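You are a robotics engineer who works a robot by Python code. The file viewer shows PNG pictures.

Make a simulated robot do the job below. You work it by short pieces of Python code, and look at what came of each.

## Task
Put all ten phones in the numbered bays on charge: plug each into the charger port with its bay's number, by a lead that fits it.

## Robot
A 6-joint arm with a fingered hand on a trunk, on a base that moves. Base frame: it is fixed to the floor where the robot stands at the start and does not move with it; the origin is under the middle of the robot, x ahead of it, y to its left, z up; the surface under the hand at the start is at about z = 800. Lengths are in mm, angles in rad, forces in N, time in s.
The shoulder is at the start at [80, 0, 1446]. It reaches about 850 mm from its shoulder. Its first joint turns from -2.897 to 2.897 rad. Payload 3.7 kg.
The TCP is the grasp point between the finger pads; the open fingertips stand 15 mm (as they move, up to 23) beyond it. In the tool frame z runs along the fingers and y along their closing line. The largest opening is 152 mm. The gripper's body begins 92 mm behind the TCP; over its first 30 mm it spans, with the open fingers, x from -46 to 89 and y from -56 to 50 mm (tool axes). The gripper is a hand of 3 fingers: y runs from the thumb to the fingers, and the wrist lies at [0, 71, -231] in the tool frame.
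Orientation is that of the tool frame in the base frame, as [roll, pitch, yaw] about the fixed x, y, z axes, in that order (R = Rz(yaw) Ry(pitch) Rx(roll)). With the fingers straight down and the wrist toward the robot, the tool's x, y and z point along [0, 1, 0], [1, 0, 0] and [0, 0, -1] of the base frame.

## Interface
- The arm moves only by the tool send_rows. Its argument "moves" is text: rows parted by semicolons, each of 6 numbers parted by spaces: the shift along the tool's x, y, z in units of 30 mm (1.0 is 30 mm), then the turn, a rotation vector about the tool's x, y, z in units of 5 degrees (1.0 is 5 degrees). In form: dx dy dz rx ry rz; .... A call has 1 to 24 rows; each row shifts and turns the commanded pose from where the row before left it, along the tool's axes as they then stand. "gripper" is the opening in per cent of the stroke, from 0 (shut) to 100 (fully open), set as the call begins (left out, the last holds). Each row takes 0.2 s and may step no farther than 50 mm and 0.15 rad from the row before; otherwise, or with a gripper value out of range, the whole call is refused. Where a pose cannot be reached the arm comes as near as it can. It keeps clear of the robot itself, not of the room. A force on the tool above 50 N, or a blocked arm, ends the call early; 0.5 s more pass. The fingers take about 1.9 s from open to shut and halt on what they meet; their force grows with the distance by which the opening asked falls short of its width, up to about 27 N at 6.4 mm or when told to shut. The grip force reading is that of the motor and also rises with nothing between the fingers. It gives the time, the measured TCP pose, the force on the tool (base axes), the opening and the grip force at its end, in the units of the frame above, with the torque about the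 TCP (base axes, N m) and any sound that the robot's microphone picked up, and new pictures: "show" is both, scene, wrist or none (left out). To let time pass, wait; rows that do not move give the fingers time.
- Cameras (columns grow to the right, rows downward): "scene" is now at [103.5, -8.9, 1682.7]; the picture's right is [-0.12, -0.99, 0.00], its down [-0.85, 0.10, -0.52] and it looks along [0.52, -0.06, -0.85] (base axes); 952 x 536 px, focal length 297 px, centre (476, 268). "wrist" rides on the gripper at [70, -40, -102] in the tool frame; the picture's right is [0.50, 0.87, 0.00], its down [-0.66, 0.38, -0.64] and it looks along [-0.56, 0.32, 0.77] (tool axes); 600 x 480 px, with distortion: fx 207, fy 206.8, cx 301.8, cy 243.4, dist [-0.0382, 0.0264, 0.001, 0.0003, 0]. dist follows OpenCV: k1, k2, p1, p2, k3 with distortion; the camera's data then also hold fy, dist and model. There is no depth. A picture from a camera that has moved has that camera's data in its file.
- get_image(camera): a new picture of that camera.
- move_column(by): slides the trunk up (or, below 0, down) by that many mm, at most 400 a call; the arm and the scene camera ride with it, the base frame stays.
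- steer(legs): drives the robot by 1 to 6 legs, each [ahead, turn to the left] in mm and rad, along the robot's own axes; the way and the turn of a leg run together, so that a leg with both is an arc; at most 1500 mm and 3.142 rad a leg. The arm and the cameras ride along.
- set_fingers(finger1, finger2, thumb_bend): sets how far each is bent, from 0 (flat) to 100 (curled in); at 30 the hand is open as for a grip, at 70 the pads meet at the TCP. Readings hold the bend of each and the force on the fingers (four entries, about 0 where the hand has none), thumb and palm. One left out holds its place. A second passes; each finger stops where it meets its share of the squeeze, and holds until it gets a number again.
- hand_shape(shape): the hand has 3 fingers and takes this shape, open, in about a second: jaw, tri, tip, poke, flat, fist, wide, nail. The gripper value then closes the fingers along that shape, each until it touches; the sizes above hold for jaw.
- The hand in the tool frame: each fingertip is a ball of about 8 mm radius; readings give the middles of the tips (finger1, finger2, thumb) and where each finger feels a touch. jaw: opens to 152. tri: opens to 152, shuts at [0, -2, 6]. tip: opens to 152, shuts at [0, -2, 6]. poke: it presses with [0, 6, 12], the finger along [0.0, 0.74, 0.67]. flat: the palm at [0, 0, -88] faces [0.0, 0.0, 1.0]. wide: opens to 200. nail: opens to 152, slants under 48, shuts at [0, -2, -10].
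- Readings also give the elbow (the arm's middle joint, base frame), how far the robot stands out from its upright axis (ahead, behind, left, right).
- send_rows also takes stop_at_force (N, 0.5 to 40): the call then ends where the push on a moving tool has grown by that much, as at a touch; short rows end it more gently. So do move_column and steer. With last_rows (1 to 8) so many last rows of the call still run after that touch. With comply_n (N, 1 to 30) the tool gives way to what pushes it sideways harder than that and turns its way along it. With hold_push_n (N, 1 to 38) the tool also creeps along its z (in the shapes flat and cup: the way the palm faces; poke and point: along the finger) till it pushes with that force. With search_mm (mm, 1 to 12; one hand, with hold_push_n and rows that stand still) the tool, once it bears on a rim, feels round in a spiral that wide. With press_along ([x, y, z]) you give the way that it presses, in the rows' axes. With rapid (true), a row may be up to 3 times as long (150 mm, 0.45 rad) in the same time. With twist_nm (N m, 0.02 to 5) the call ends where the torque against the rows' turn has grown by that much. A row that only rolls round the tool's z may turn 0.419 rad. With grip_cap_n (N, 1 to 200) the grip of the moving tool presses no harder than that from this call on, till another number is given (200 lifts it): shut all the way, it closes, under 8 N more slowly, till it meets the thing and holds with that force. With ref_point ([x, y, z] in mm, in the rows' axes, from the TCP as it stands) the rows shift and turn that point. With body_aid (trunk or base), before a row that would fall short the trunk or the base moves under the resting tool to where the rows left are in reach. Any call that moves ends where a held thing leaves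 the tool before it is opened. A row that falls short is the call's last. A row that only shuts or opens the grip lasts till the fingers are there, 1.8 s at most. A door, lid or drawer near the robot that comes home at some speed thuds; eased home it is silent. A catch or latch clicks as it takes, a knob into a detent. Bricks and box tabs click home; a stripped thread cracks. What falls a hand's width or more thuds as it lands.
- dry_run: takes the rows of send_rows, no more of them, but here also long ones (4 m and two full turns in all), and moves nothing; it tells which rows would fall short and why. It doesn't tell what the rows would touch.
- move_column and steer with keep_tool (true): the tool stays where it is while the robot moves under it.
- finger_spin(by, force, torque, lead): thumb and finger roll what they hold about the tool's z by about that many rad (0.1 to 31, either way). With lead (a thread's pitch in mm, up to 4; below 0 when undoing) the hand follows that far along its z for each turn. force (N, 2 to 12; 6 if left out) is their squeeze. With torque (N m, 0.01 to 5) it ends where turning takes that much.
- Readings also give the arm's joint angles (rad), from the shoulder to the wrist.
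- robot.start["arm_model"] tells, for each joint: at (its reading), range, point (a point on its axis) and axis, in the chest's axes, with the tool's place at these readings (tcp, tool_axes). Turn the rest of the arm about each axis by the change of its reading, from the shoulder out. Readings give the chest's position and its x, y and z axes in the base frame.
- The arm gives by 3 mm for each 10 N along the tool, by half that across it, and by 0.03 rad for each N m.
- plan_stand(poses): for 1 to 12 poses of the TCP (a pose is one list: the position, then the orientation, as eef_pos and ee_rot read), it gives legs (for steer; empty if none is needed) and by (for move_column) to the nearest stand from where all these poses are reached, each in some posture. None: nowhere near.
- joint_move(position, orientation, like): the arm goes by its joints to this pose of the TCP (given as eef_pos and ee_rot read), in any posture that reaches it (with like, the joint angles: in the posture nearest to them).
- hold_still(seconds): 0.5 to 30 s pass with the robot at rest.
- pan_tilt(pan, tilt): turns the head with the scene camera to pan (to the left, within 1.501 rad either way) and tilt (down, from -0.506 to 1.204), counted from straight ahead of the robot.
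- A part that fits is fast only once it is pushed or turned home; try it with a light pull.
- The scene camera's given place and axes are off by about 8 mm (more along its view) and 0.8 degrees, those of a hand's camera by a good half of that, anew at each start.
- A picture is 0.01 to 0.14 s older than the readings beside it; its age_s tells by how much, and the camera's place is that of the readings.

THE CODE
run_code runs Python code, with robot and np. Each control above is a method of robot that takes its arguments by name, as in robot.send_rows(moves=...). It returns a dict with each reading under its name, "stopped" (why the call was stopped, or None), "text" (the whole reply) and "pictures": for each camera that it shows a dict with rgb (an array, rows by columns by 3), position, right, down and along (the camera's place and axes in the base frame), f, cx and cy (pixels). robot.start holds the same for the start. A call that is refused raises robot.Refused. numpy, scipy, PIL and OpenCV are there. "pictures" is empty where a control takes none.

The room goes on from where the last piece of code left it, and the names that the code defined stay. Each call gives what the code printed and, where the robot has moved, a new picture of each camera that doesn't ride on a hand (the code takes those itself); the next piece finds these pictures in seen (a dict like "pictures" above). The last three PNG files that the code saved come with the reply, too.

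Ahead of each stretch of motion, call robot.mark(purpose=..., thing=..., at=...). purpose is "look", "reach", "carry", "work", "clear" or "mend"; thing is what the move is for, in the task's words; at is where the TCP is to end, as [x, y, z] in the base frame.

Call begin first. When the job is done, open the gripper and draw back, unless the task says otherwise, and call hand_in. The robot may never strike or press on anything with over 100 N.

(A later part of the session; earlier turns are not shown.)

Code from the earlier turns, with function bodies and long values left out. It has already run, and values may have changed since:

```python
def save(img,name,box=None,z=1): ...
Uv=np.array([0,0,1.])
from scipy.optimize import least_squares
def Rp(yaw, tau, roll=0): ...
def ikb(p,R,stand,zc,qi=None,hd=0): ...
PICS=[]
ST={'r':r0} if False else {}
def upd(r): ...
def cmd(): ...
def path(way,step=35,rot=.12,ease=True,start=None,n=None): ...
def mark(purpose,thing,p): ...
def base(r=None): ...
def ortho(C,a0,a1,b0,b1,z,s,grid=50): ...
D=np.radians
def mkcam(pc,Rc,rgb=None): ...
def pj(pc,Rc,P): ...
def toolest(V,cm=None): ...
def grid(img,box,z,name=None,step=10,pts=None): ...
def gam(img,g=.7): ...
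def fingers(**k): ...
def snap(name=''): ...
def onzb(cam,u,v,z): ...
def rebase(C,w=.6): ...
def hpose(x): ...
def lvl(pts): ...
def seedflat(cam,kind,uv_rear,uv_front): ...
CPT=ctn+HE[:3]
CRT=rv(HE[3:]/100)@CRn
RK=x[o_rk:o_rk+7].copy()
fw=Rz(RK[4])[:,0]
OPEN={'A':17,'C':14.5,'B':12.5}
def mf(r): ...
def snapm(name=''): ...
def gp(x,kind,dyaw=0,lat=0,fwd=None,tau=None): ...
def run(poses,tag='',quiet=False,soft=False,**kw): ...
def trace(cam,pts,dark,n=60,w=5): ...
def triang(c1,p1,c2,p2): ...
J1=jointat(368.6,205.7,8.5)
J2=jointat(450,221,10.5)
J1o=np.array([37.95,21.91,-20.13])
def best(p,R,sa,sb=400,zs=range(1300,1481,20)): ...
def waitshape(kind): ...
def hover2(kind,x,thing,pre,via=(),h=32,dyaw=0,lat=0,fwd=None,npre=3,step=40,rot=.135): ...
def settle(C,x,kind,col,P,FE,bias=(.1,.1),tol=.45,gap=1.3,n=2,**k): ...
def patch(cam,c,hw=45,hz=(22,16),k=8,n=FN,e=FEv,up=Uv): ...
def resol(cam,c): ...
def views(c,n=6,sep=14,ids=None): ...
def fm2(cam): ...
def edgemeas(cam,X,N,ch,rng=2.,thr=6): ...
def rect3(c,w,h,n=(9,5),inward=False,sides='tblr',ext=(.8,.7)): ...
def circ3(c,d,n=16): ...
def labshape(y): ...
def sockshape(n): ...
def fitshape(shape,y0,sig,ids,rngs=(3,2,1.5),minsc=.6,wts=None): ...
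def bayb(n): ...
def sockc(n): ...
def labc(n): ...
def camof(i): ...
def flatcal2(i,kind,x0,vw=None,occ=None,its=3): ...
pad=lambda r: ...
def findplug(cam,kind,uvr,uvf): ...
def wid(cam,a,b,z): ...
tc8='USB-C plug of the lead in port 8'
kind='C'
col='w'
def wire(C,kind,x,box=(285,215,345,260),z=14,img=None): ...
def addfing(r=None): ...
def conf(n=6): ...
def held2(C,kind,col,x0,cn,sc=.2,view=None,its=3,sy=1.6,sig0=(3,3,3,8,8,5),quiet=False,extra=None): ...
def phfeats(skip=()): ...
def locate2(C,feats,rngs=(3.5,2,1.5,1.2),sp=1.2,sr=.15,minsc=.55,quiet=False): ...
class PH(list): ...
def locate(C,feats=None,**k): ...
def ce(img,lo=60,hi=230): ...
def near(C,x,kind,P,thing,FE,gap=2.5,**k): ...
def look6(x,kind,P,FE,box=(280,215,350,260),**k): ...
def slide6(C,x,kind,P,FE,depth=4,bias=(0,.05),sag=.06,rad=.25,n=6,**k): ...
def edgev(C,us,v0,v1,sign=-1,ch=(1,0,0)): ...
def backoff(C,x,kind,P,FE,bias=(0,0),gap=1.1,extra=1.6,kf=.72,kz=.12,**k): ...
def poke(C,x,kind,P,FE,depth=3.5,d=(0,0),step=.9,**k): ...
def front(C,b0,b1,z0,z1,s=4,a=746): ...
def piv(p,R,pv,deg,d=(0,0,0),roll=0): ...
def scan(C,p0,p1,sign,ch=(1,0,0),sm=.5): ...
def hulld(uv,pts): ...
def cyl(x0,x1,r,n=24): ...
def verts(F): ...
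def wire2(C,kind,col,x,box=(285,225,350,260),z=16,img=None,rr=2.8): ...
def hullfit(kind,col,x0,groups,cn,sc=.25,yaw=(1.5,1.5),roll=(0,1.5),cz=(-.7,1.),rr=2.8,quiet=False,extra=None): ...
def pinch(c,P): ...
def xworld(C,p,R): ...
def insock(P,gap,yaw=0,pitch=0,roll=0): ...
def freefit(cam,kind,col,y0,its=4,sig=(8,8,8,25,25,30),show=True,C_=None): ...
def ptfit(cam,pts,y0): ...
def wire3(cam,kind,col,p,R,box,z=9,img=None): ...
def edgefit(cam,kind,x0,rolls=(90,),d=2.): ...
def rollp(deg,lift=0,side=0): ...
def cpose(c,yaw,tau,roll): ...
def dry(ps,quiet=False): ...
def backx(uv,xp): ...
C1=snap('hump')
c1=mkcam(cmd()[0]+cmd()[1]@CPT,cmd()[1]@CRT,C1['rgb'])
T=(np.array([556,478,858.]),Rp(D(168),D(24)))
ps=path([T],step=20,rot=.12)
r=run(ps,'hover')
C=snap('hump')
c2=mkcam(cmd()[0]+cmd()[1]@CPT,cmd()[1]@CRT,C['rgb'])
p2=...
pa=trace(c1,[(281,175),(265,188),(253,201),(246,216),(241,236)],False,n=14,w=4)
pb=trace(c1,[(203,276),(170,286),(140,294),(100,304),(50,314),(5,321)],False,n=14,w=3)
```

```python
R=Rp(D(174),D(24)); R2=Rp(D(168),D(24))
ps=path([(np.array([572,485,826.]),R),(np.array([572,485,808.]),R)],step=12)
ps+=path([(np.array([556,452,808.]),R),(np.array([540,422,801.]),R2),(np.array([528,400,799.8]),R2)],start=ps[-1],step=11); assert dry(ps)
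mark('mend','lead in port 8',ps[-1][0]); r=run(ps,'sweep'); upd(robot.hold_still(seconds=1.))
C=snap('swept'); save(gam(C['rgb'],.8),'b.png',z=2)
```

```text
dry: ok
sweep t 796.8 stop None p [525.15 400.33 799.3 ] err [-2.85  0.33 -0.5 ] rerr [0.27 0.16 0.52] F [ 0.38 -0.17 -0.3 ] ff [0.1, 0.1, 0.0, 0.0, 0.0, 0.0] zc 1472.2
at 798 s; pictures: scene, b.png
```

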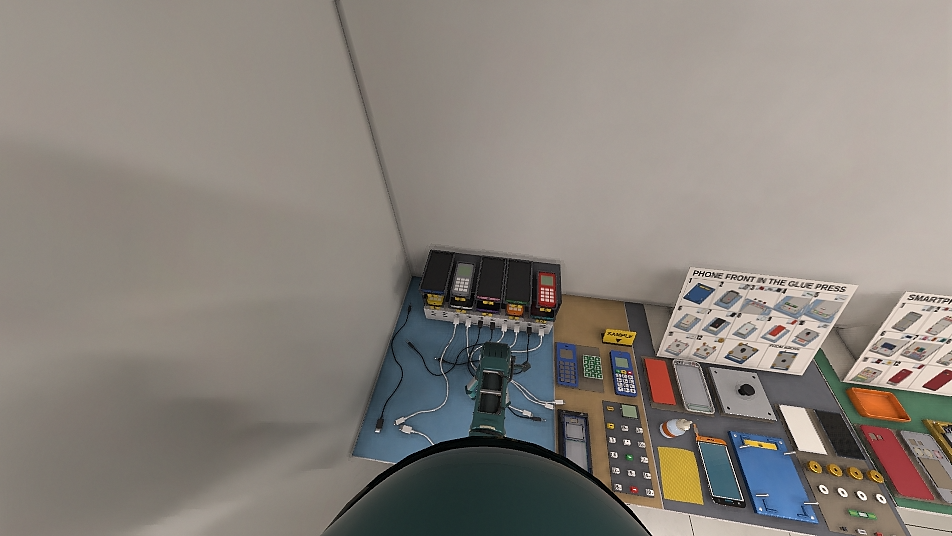

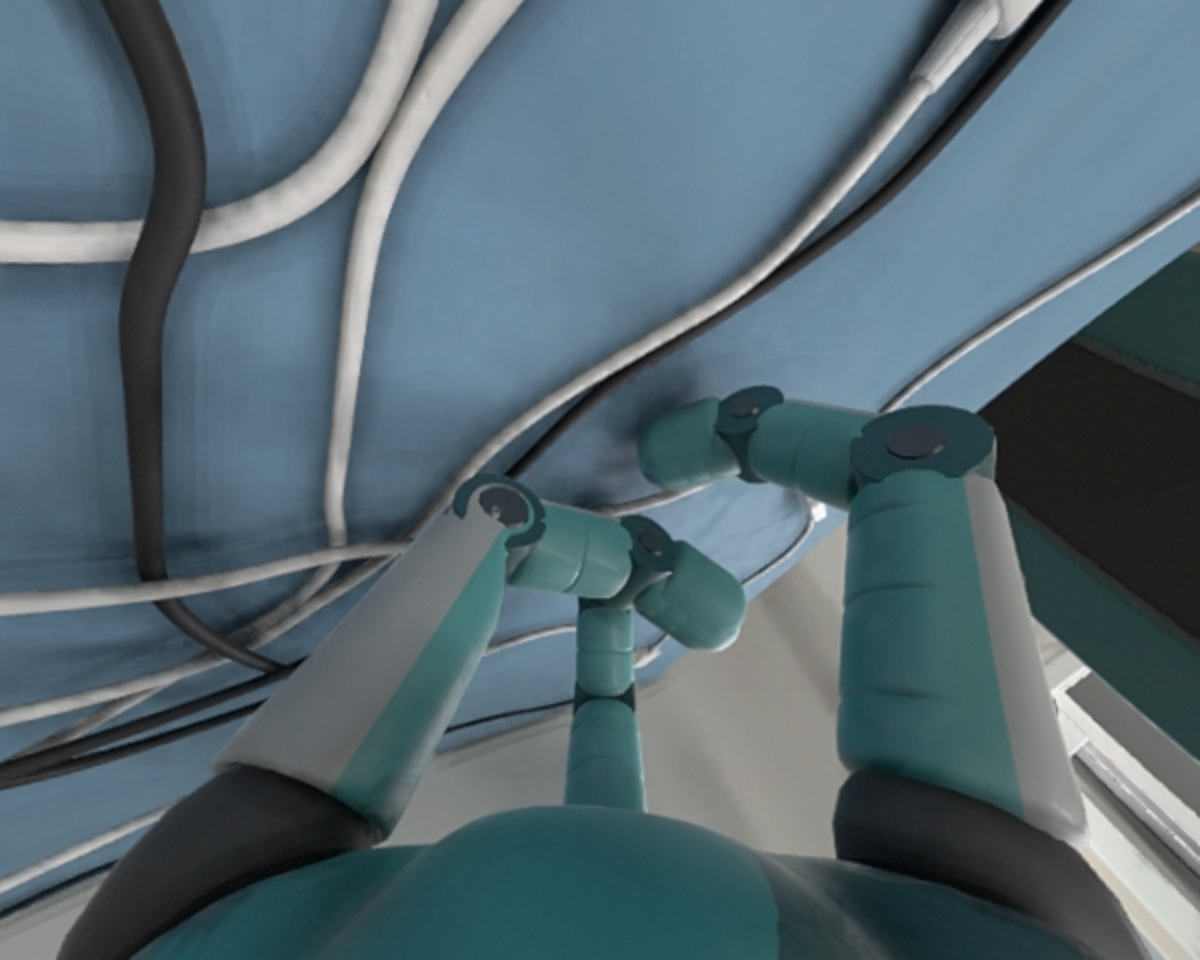

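```python
p,R=cmd(); T=(np.array([470,420,838.]),Rp(D(160),D(30)))
ps=path([(p+[0,3,10],R),(p+[-10,6,26],R),T],step=18,rot=.1); assert dry(ps); mark('reach',tc8,T[0]); r=run(ps,'hover')
C=snap('hover'); save(gam(C['rgb'],.8),'b.png',z=2)
```

```text
dry: ok
hover t 799.7 stop None p [470.37 417.27 835.3 ] err [ 0.37 -2.73 -2.7 ] rerr [0.3  0.32 0.33] F [-0.16  0.12  0.4 ] ff [0.1, 0.0, 0.1, 0.0, 0.1, 0.0] zc 1472.2
at 800 s; pictures: scene, b.png
```

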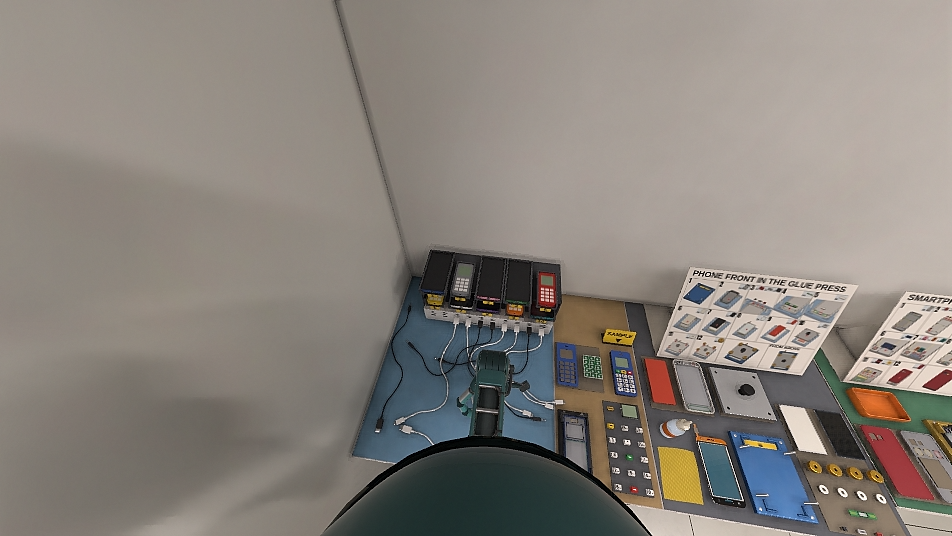

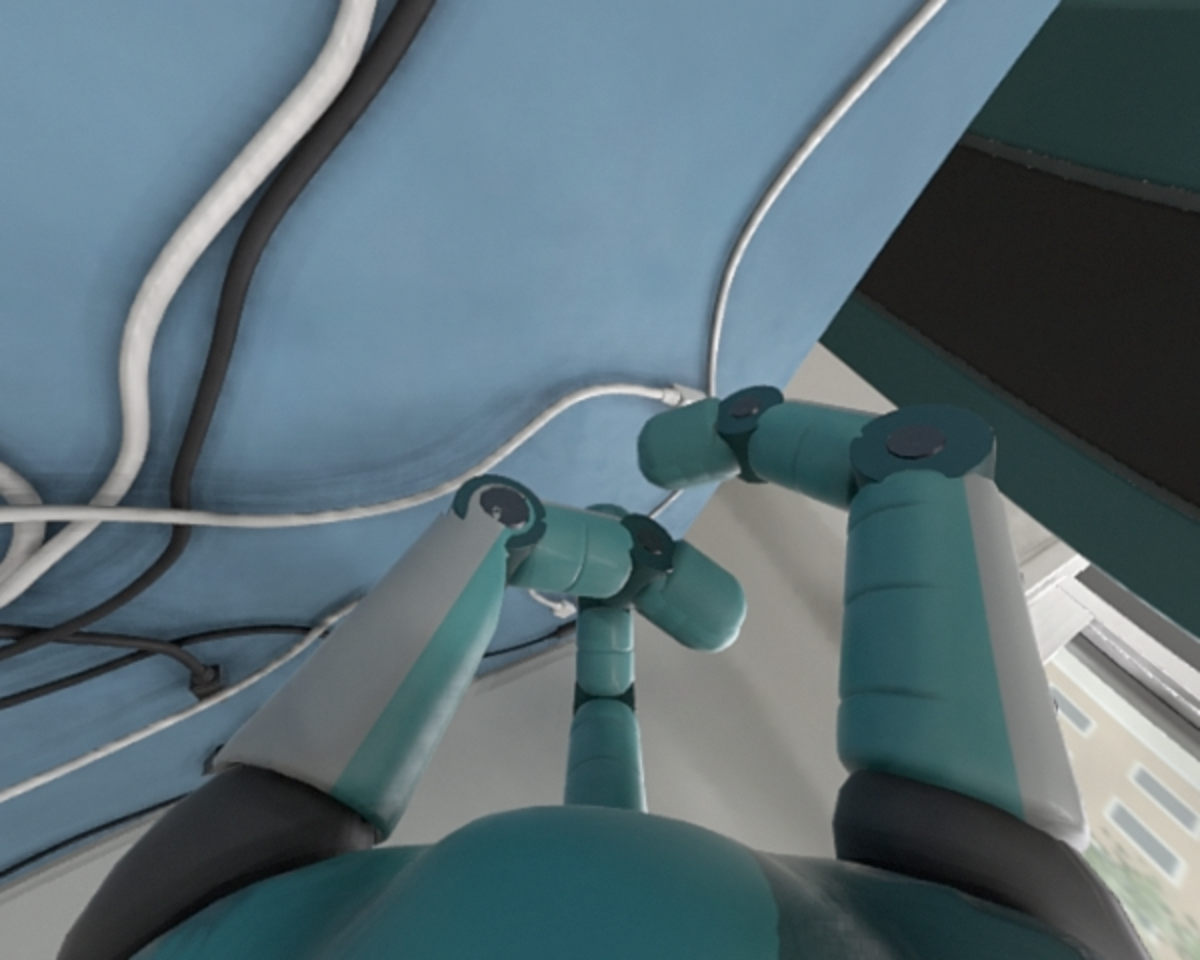

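```python
rebase(C,.8); cam=mkcam(cmd()[0]+cmd()[1]@CPT,cmd()[1]@CRT,C['rgb']); a_=onzb(cam,337,198,808.5); b_=onzb(cam,315,195,809); print(a_,b_)
yw=np.arctan2(*(a_-b_)[1::-1])%(2*np.pi); xe=np.r_[a_[:2]+24*np.array([np.cos(yw),np.sin(yw)]),yw]; print(xe[:2],np.degrees(yw))
G=gp(xe,'C',fwd=13); ps=path([(G[0]+[0,0,26],G[1])],step=20,rot=.1); assert dry(ps); mark('reach',tc8,G[0]); r=run(ps,'hover')
C=snap('hover'); rebase(C,.7); cam=mkcam(cmd()[0]+cmd()[1]@CPT,cmd()[1]@CRT,C['rgb'])
y,PS=edgefit(cam,'C',xe,rolls=(0,-45,-70),d=3); bx=(265,180,345,245); save(np.hstack([wire3(cam,kind,col,*PS,bx,9),grid(gam(C['rgb'],1.2),bx,9)]),'a.png'); save(gam(C['rgb'],.8),'b.png',z=2)
```

```text
[421.56 424.31 808.5 ] [444.72 417.53 809.  ]
[398.53 431.05] 163.68358406708631
dry: ok
hover t 801.2 stop None p [409.25 426.98 822.5 ] err [-1.76 -0.42  0.9 ] rerr [ 0.05 -0.24  0.08] F [-1.35 -0.6  -0.7 ] ff [0.0, 0.1, 0.0, 0.0, 0.0, 0.0] zc 1472.2
[(np.float64(74.1), [401.9, 431.3, 161.0, -0.6, -35.3]), (np.float64(70.5), [400.7, 430.2, 165.3, -5.0, -88.2]), (np.float64(69.2), [401.0, 429.9, 165.9, -4.9, -87.5])]
at 801 s; pictures: scene, a.png, b.png
```

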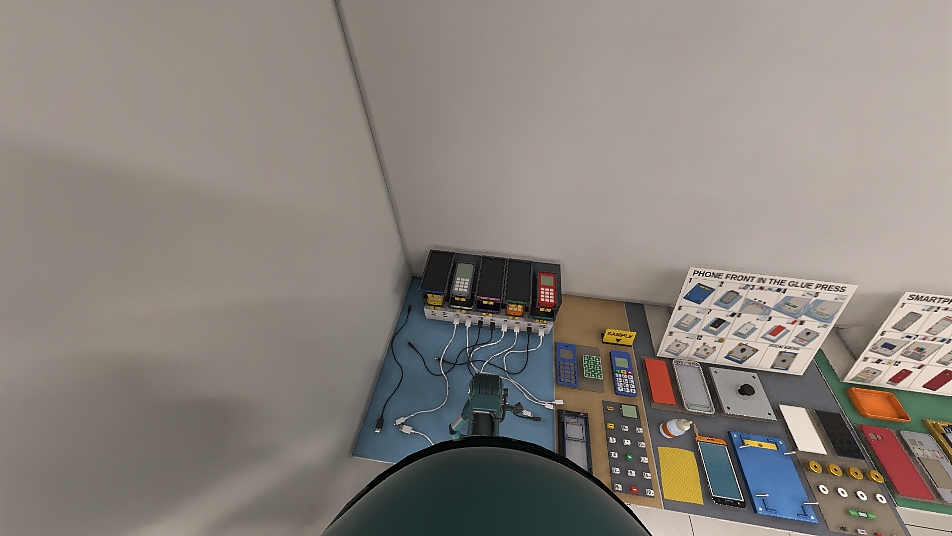

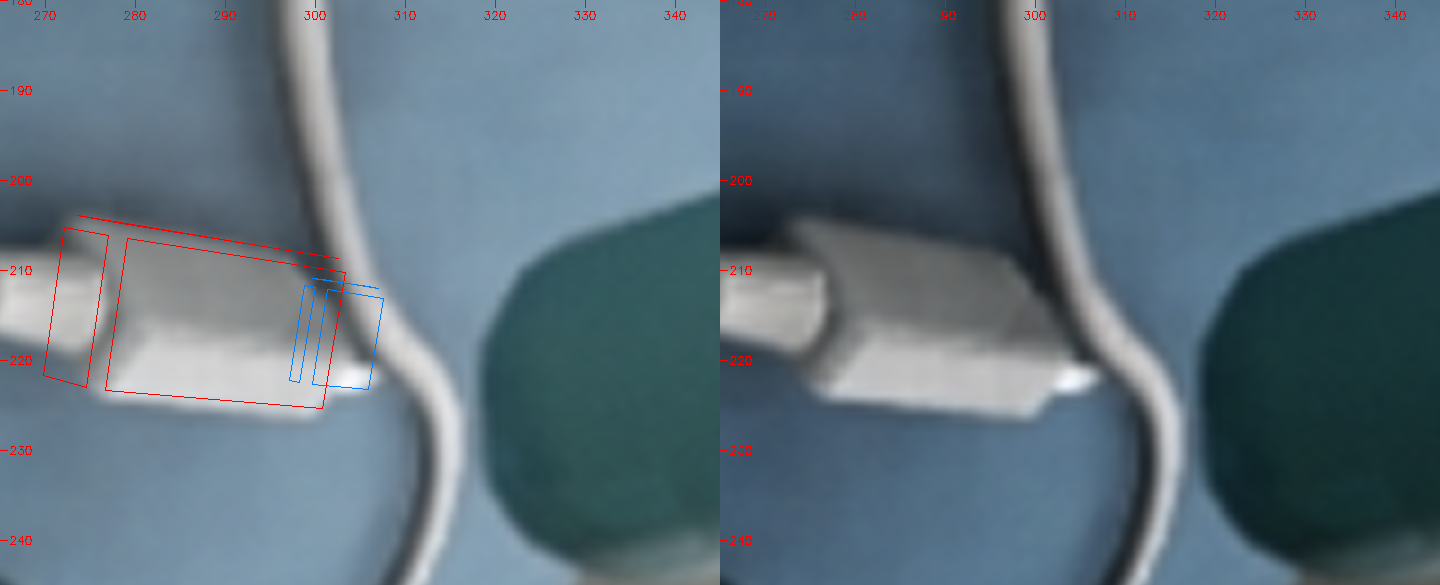

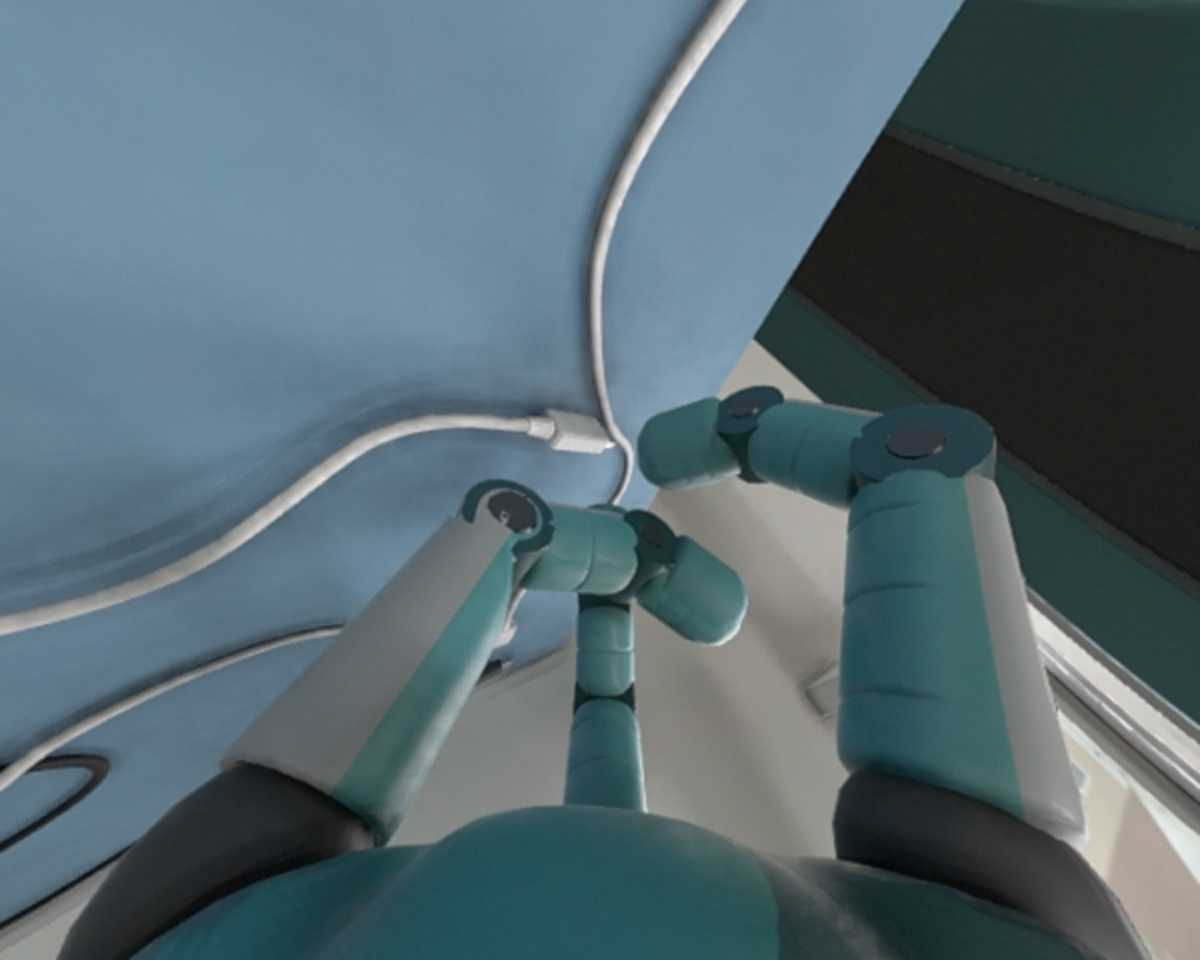

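```python
y,PS=edgefit(cam,'C',[401,430,D(165)],rolls=(-88,),d=1); xe=np.array([401.6,429.9,D(163.5)])
G=gp(xe,'C',fwd=6); R=G[1]; l_=R[:,0]; g=G[0]-l_*17.0; g[2]=803.9
mark('mend',tc8,g-l_*8); run(path([(g-l_*1.5+[0,0,12],R),(g-l_*1.5+[0,0,8],R)],step=8),'over',quiet=True)
r=run([(g-l_*s+[0,0,d],R) for d,s in((6.2,1.5),(4.8,1.8),(4,3),(3.3,4.8),(2.2,6.4),(1,7.4),(0,7.8),(-1,8),(-1,8),(-1,8))],'press flat'); print(mf(r),lvl(r.get('touch') or []))
C=snapm('flat'); save(grid(gam(C['rgb'],.8),(270,180,360,260),9),'a.png'); save(gam(C['rgb'],.8),'b.png',z=2)
```

```text
[(np.float64(82.0), [402.7, 431.0, 160.4, -1.3, -88.7]), (np.float64(81.9), [402.8, 431.0, 160.4, -1.3, -89.0]), (np.float64(70.6), [400.8, 430.1, 165.5, -5.2, -88.3])]
press flat t 804.9 stop None p [413.52 453.76 804.6 ] err [-0.94  1.59  1.7 ] rerr [-0.19 -0.05 -0.2 ] F [-0.64  1.13  6.5 ] ff [6.8, 0.1, 0.1, 0.0, 0.0, 0.0] zc 1471.8
[-0.52  0.49  6.63] [array([ 2.7, 21.1,  6.5])]
at 805 s; pictures: scene, a.png, b.png
```

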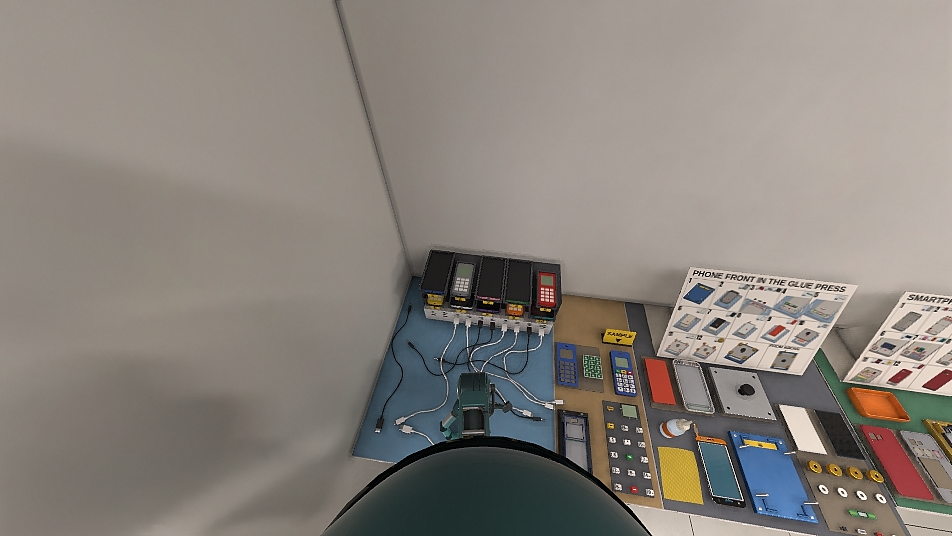

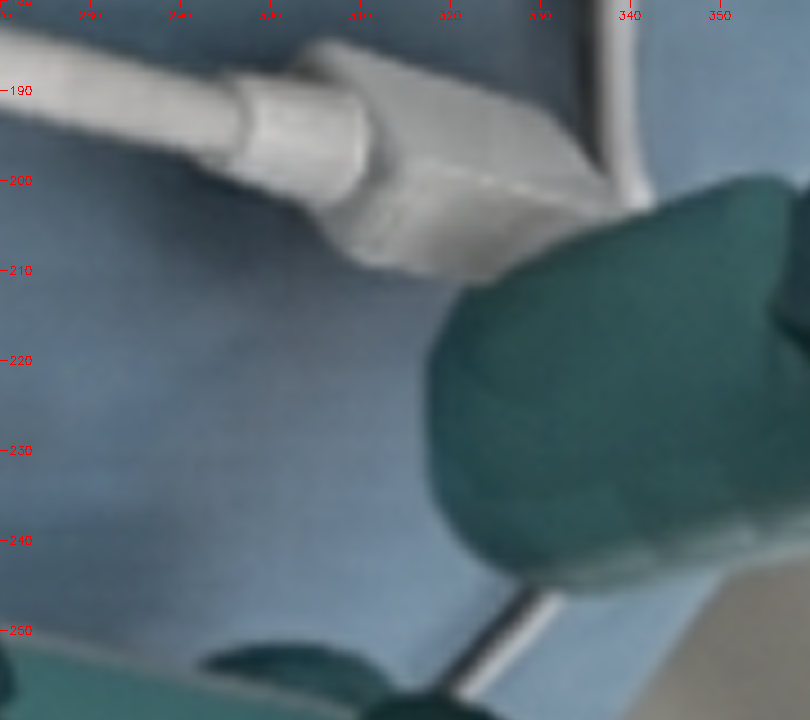

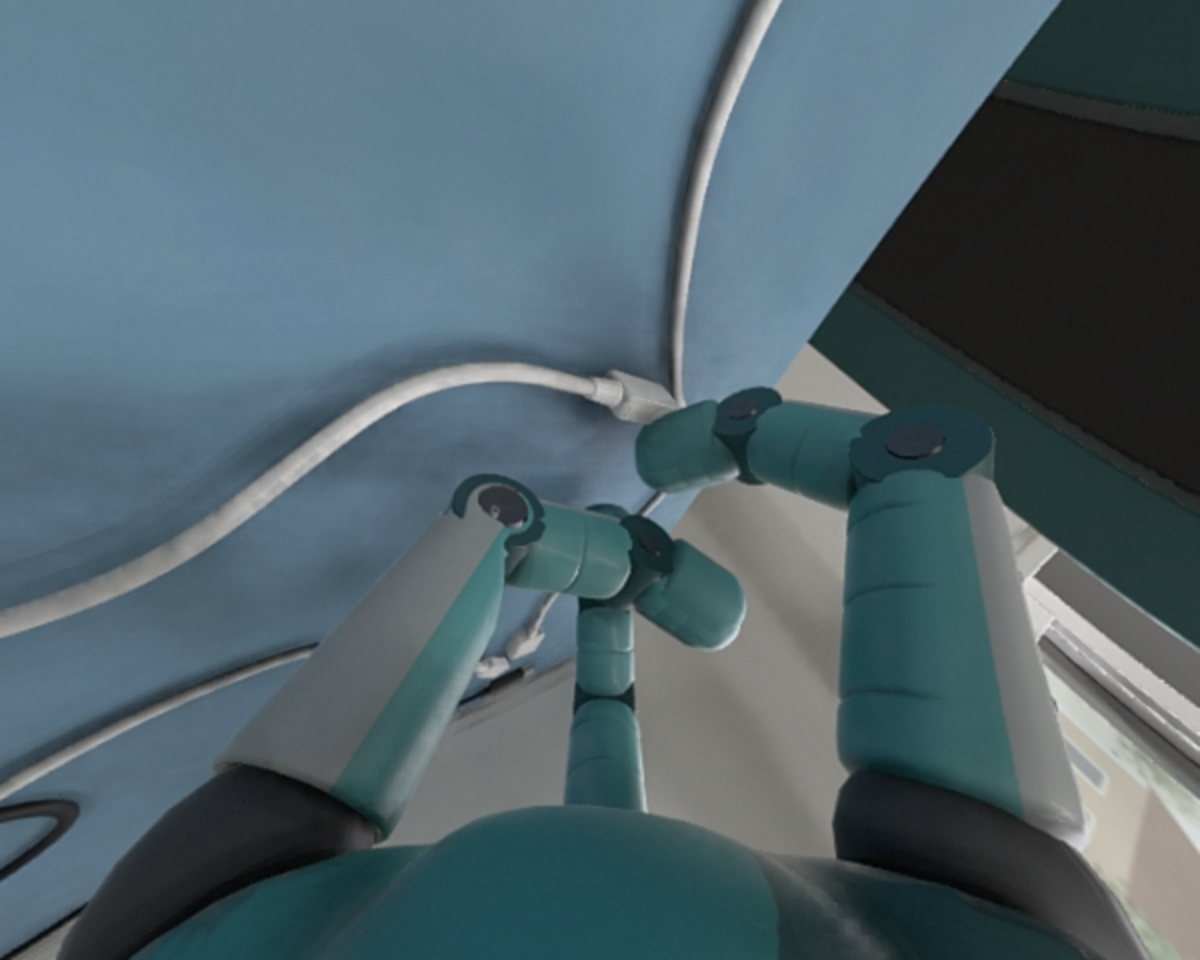

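```python
T_=toolest(C); cam=mkcam(T_[0]+T_[1]@CPT,T_[1]@CRT,C['rgb']); print(T_[0], T_[0]+T_[1]@np.array(ST['r']['touch'][0]), T_[0]+T_[1]@np.array(ST['r']['fingertips'][0]))
y,PS=edgefit(cam,'C',[403,432,D(160)],rolls=(-88,-60,0,60),d=2.5); bx=(280,175,355,225); save(np.hstack([wire3(cam,kind,col,*PS,bx,9),grid(ce(C['rgb'],90,200),bx,9)]),'a.png')
```

```text
[413.74 455.   805.49] [405.51 435.46 812.24] [407.27 439.97 820.88]
[(np.float64(65.1), [402.2, 431.9, 160.4, -2.9, -91.0]), (np.float64(61.1), [402.0, 431.9, 160.5, -3.8, -91.1]), (np.float64(60.7), [405.4, 431.2, 158.3, 1.4, -90.6])]
at 805 s; pictures: a.png
```

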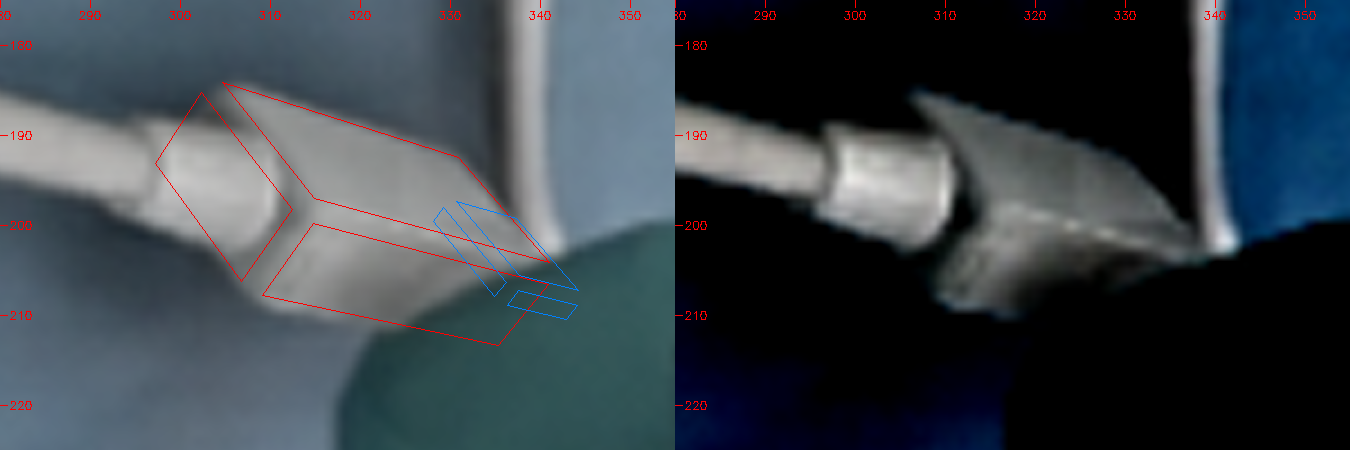

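```python
p,R=cmd(); xe=np.array([402.4,431.3,D(160.5)]); G=gp(xe,'C',fwd=14); g=G[0].copy(); g[2]=803.2; R=G[1]
mark('mend',tc8,g); r=run(path([(p+[0,0,9],R),(g+[0,0,11],R),(g,R)],step=9),'down')
r=fingers(finger1=100,finger2=100); print(lvl(r.get('touch') or [])); assert min(r['finger forces'][:2])>5
ct=np.mean(r['touch'][:2],0); c0=g+R@ct; c=np.array([445,440,828.]); E=cpose(c,158,30,48)
print([(E[0]+E[1]@(j*[-1,1,1]))[2].round(1) for j in (J1,J1o,J2,np.array([50,0,-92.]))])
ps=path([cpose(c0+[5,1,16],160,34,8),cpose(c+[-8,-2,8],158,31,38),E],step=16,rot=.13); assert dry(ps)
mark('mend',tc8,E[0]); r=run(ps,'lean'); upd(robot.hold_still(seconds=30)); print(lvl(ST['r'].get('touch') or []))
C=snap('lean'); save(gam(C['rgb'],.8),'b.png',z=2)
```

```text
down t 806.8 stop None p [414.32 427.48 801.3 ] err [-1.28  0.86 -1.9 ] rerr [-0.27  0.11 -0.  ] F [ 0.36 -0.03  0.1 ] ff [0.0, 0.0, 0.1, 0.0, 0.0, 0.1] zc 1472.4
fingers None [74.0, 73.0, 100.0] [(12.9, -10.5), (12.8, -11.1), (-29.1, -41.1)] [15.6, 15.6, 0.1, 0.1, 0.0, 0.0]
[array([4.2, 3.3, 7.3]), array([ 4.4, -4.1,  7.6])]
[np.float64(814.9), np.float64(814.1), np.float64(822.4), np.float64(839.5)]
dry: ok
lean t 810.2 stop None p [443.87 434.98 823.5 ] err [-2.95  1.97  0.19] rerr [-0.23 -0.07 -0.14] F [ 0.36  1.11 -0.3 ] ff [15.4, 15.4, 0.0, 0.0, 0.1, 0.0] zc 1472.4
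[array([3.7, 3.3, 6.9]), array([ 5. , -3.7,  7.7])]
at 840 s; pictures: scene, b.png
```

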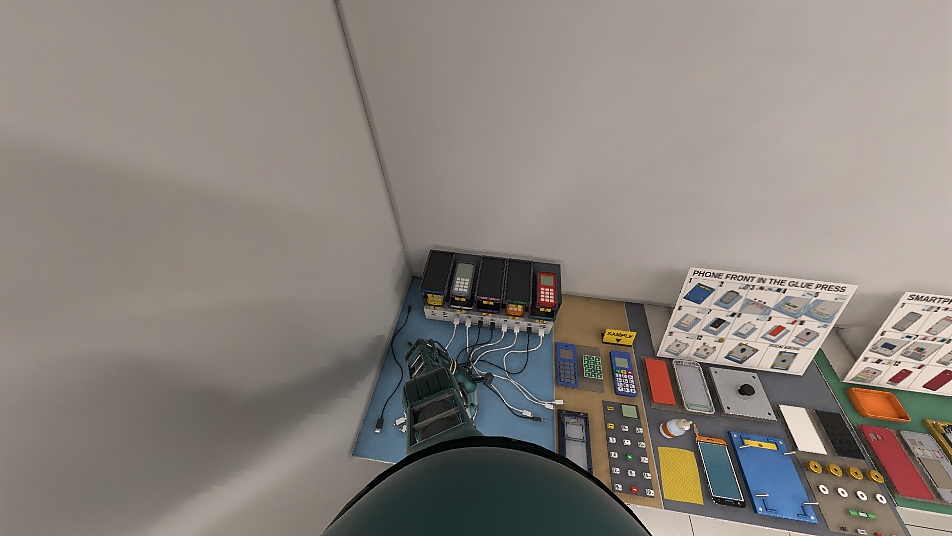

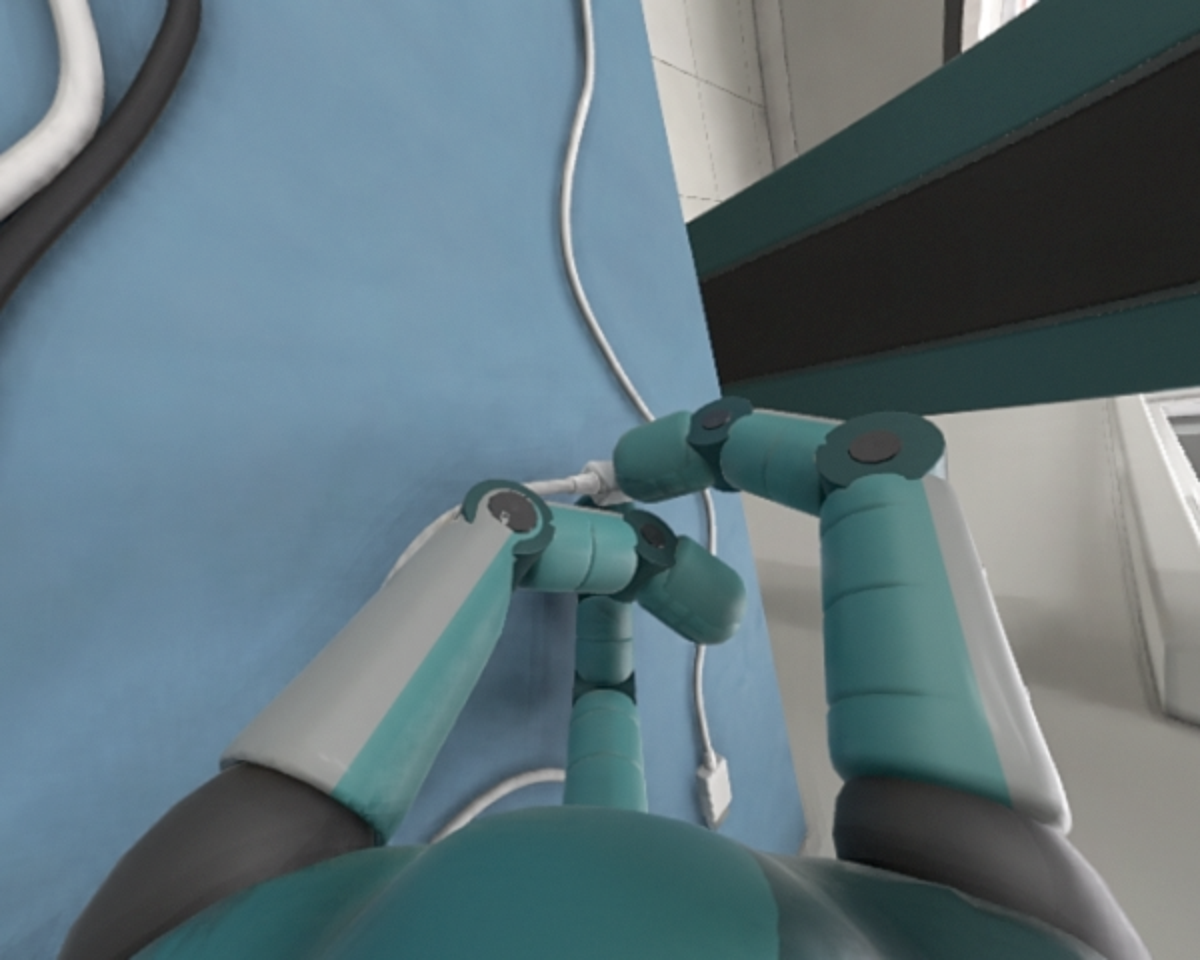

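```python
yw=158; l_=np.array([-np.sin(D(yw)),np.cos(D(yw)),0]); f_=np.array([np.cos(D(yw)),np.sin(D(yw)),0])
ps=[cpose(c,yw,30,48),cpose(c-l_*1.5+Uv*.5,yw,30,48),cpose(c-l_*5+Uv*2,yw,30,47),cpose(c-l_*9+Uv*5,yw,30,42)]
ps+=path([cpose(c-l_*12+Uv*12,yw,32,20),cpose(c-l_*6+Uv*14+f_*8,yw,34,0)],start=ps[-1],rot=.13,ease=False); ps+=ps[-1:]; assert dry(ps)
mark('clear',tc8,ps[-1][0]); r=run(ps,'let go',gripper=OPEN['C'],grip_cap_n=200); fingers(thumb_bend=100)
C=snap('hover'); save(gam(C['rgb'],.8),'b.png',z=2)
```

```text
dry: ok
let go t 842.6 stop None p [441.24 447.11 835.9 ] err [-1.93  0.34  1.63] rerr [-0.02 -0.04  0.09] F [-0.54  0.29  1.  ] ff [0.0, 0.0, 0.1, 0.0, 0.0, 0.0] zc 1472.4
fingers None [70.0, 70.0, 99.0] [(19.7, -9.8), (20.7, -10.4), (-28.1, -38.1)] [0.0, 0.1, 0.0, 0.1, 0.1, 0.1]
at 844 s; pictures: scene, b.png
```

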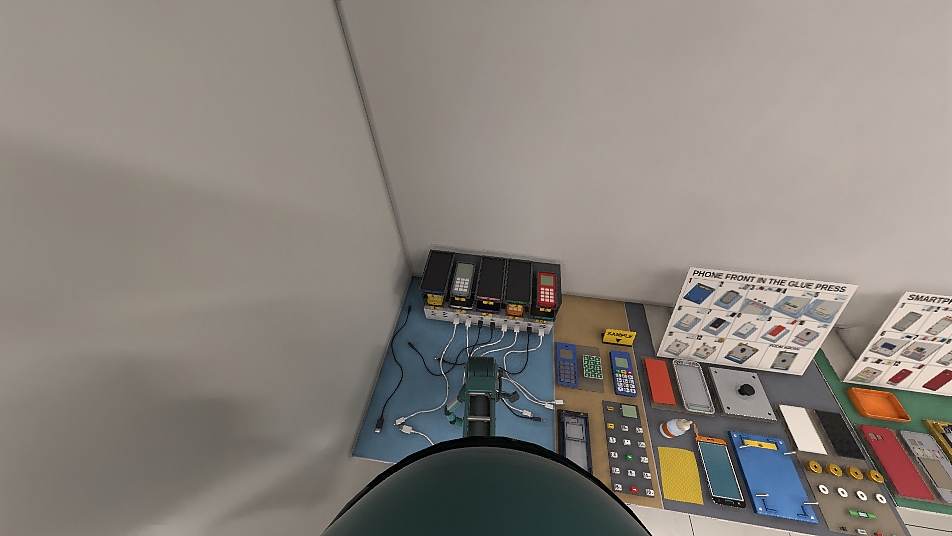

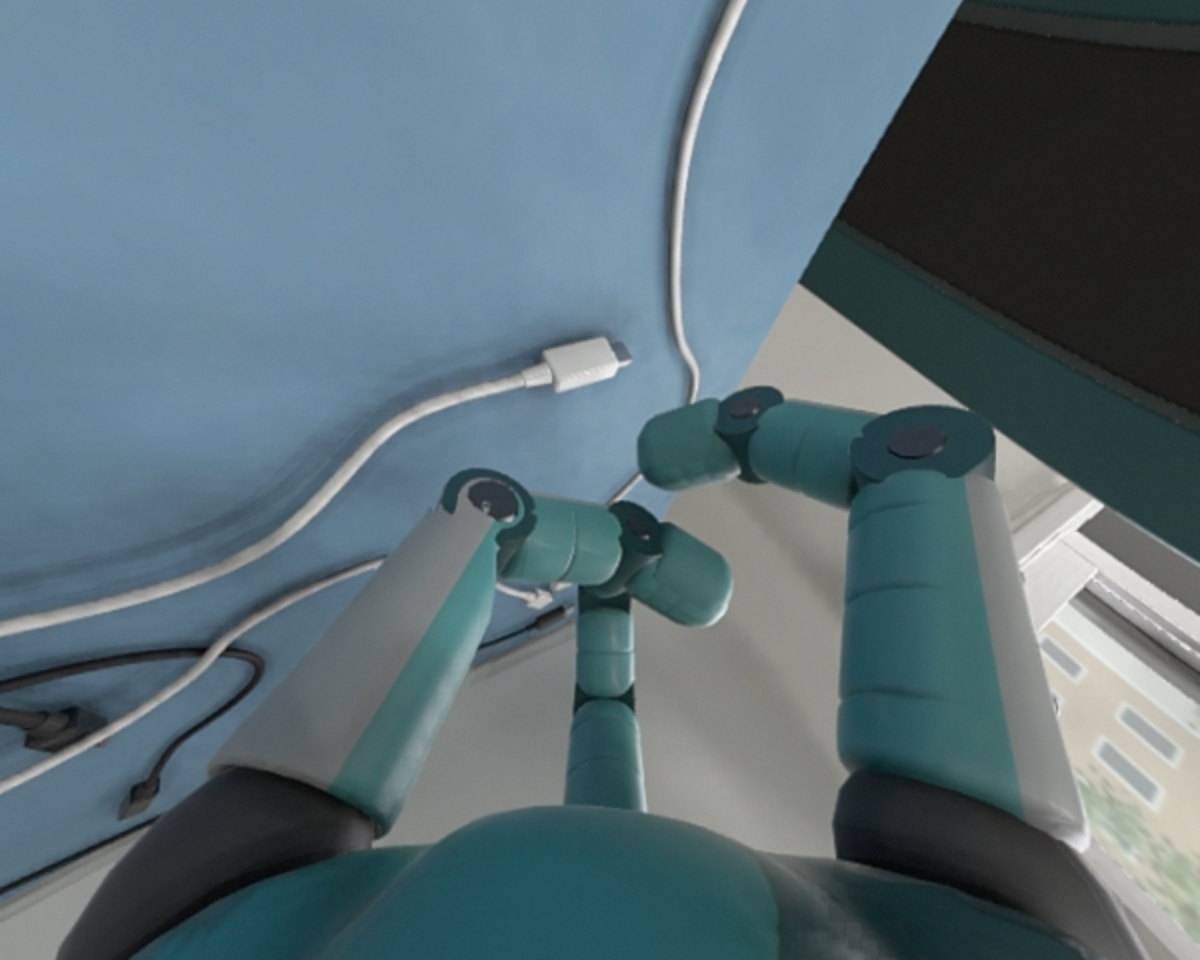

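```python
C=snap('hover'); rebase(C,.7); cam=mkcam(cmd()[0]+cmd()[1]@CPT,cmd()[1]@CRT,C['rgb'])
x0=seedflat(cam,'C',(276,186),(306,179)); print(x0); y,PS=edgefit(cam,'C',x0,rolls=(0,-40,-60,-80))
bx=(255,155,330,205); save(np.hstack([wire3(cam,kind,col,*PS,bx,9),grid(gam(C['rgb'],1.2),bx,9)]),'a.png')
```

```text
[426.43 432.2   -3.09]
[(np.float64(80.9), [428.1, 431.0, -175.7, 0.5, -83.2]), (np.float64(79.9), [428.2, 431.0, -175.9, 0.6, -75.7]), (np.float64(79.2), [428.1, 431.0, -175.6, 0.5, -81.7])]
at 844 s; pictures: a.png
```

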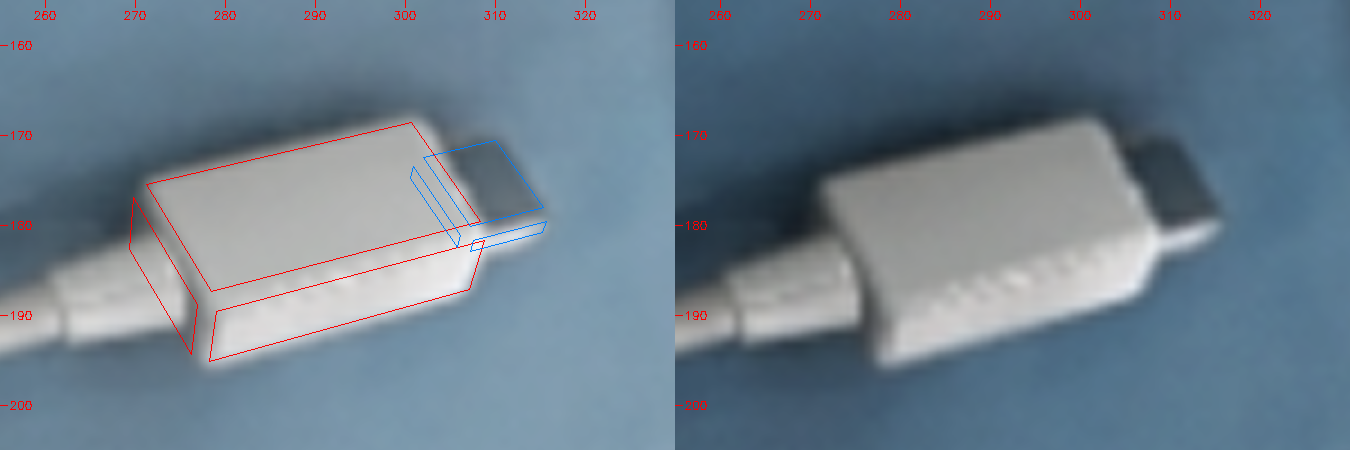

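```python
P=sockc(8)
for tau in (28,34):
    R9=Rp(RK[4],D(tau),D(90)); cpad=np.array([0,5.8,6.5]); p9=P-fw*16-R9@cpad
    print(tau,p9,[(sa,best(p9,R9,sa,zs=range(1180,1481,20)),best(p9-fw*40,R9,sa,zs=range(1180,1481,20))) for sa in (172,)])
    for z in (1260,1300,1340): q,e=ikb(p9,R9,(172,401),z); print(z,q.round(2),round(e,3))
print(base())
# where the plug would show in the pad grip
for pit in (0,):
    xp=np.array([8.3+16,0,-2.7-2.6,0,pit,90]); p_,R_=hpose(xp); print(pj(CPT,CRT,np.array([p_+R_@v for v in ([6.3,4.1,-1.2],[6.3,-4.1,1.2],[0,5.9,3.2],[-22,0,0])])).round(1))
Cp=[c for c in PICS if c['name']=='lift'][-1]; save(wire2(Cp,'C','w',xp,box=(260,180,380,270),z=9,img=gam(Cp['rgb'],.8)),'a.png')
```

```text
28 [723.85 425.18 906.63] [(172, (1180, 1280, np.float64(0.25)), (1180, 1320, np.float64(0.24)))]
1260 [ 0.03  0.2   0.    1.23  1.55 -1.79  0.17] 0.0
1300 [ 0.03  0.25  0.    1.    1.41 -1.76 -0.07] 0.06
1340 [ 0.03  0.2   0.    1.    1.34 -1.77 -0.16] 0.232
34 [723.59 426.05 906.63] [(172, (1180, 1300, np.float64(0.33)), (1180, 1340, np.float64(0.32)))]
1260 [ 0.04  0.07  0.    1.47  1.65 -1.72  0.31] 0.0
1300 [ 0.04  0.16  0.    1.14  1.51 -1.68  0.04] 0.0
1340 [ 0.04  0.17  0.    1.    1.42 -1.66 -0.12] 0.105
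(array([172.03, 401.15]), np.float64(1.1921646743305645))
[[333.3 229.8]
 [325.7 224. ]
 [325.  235.6]
 [299.4 224.1]]
at 844 s; pictures: a.png
```

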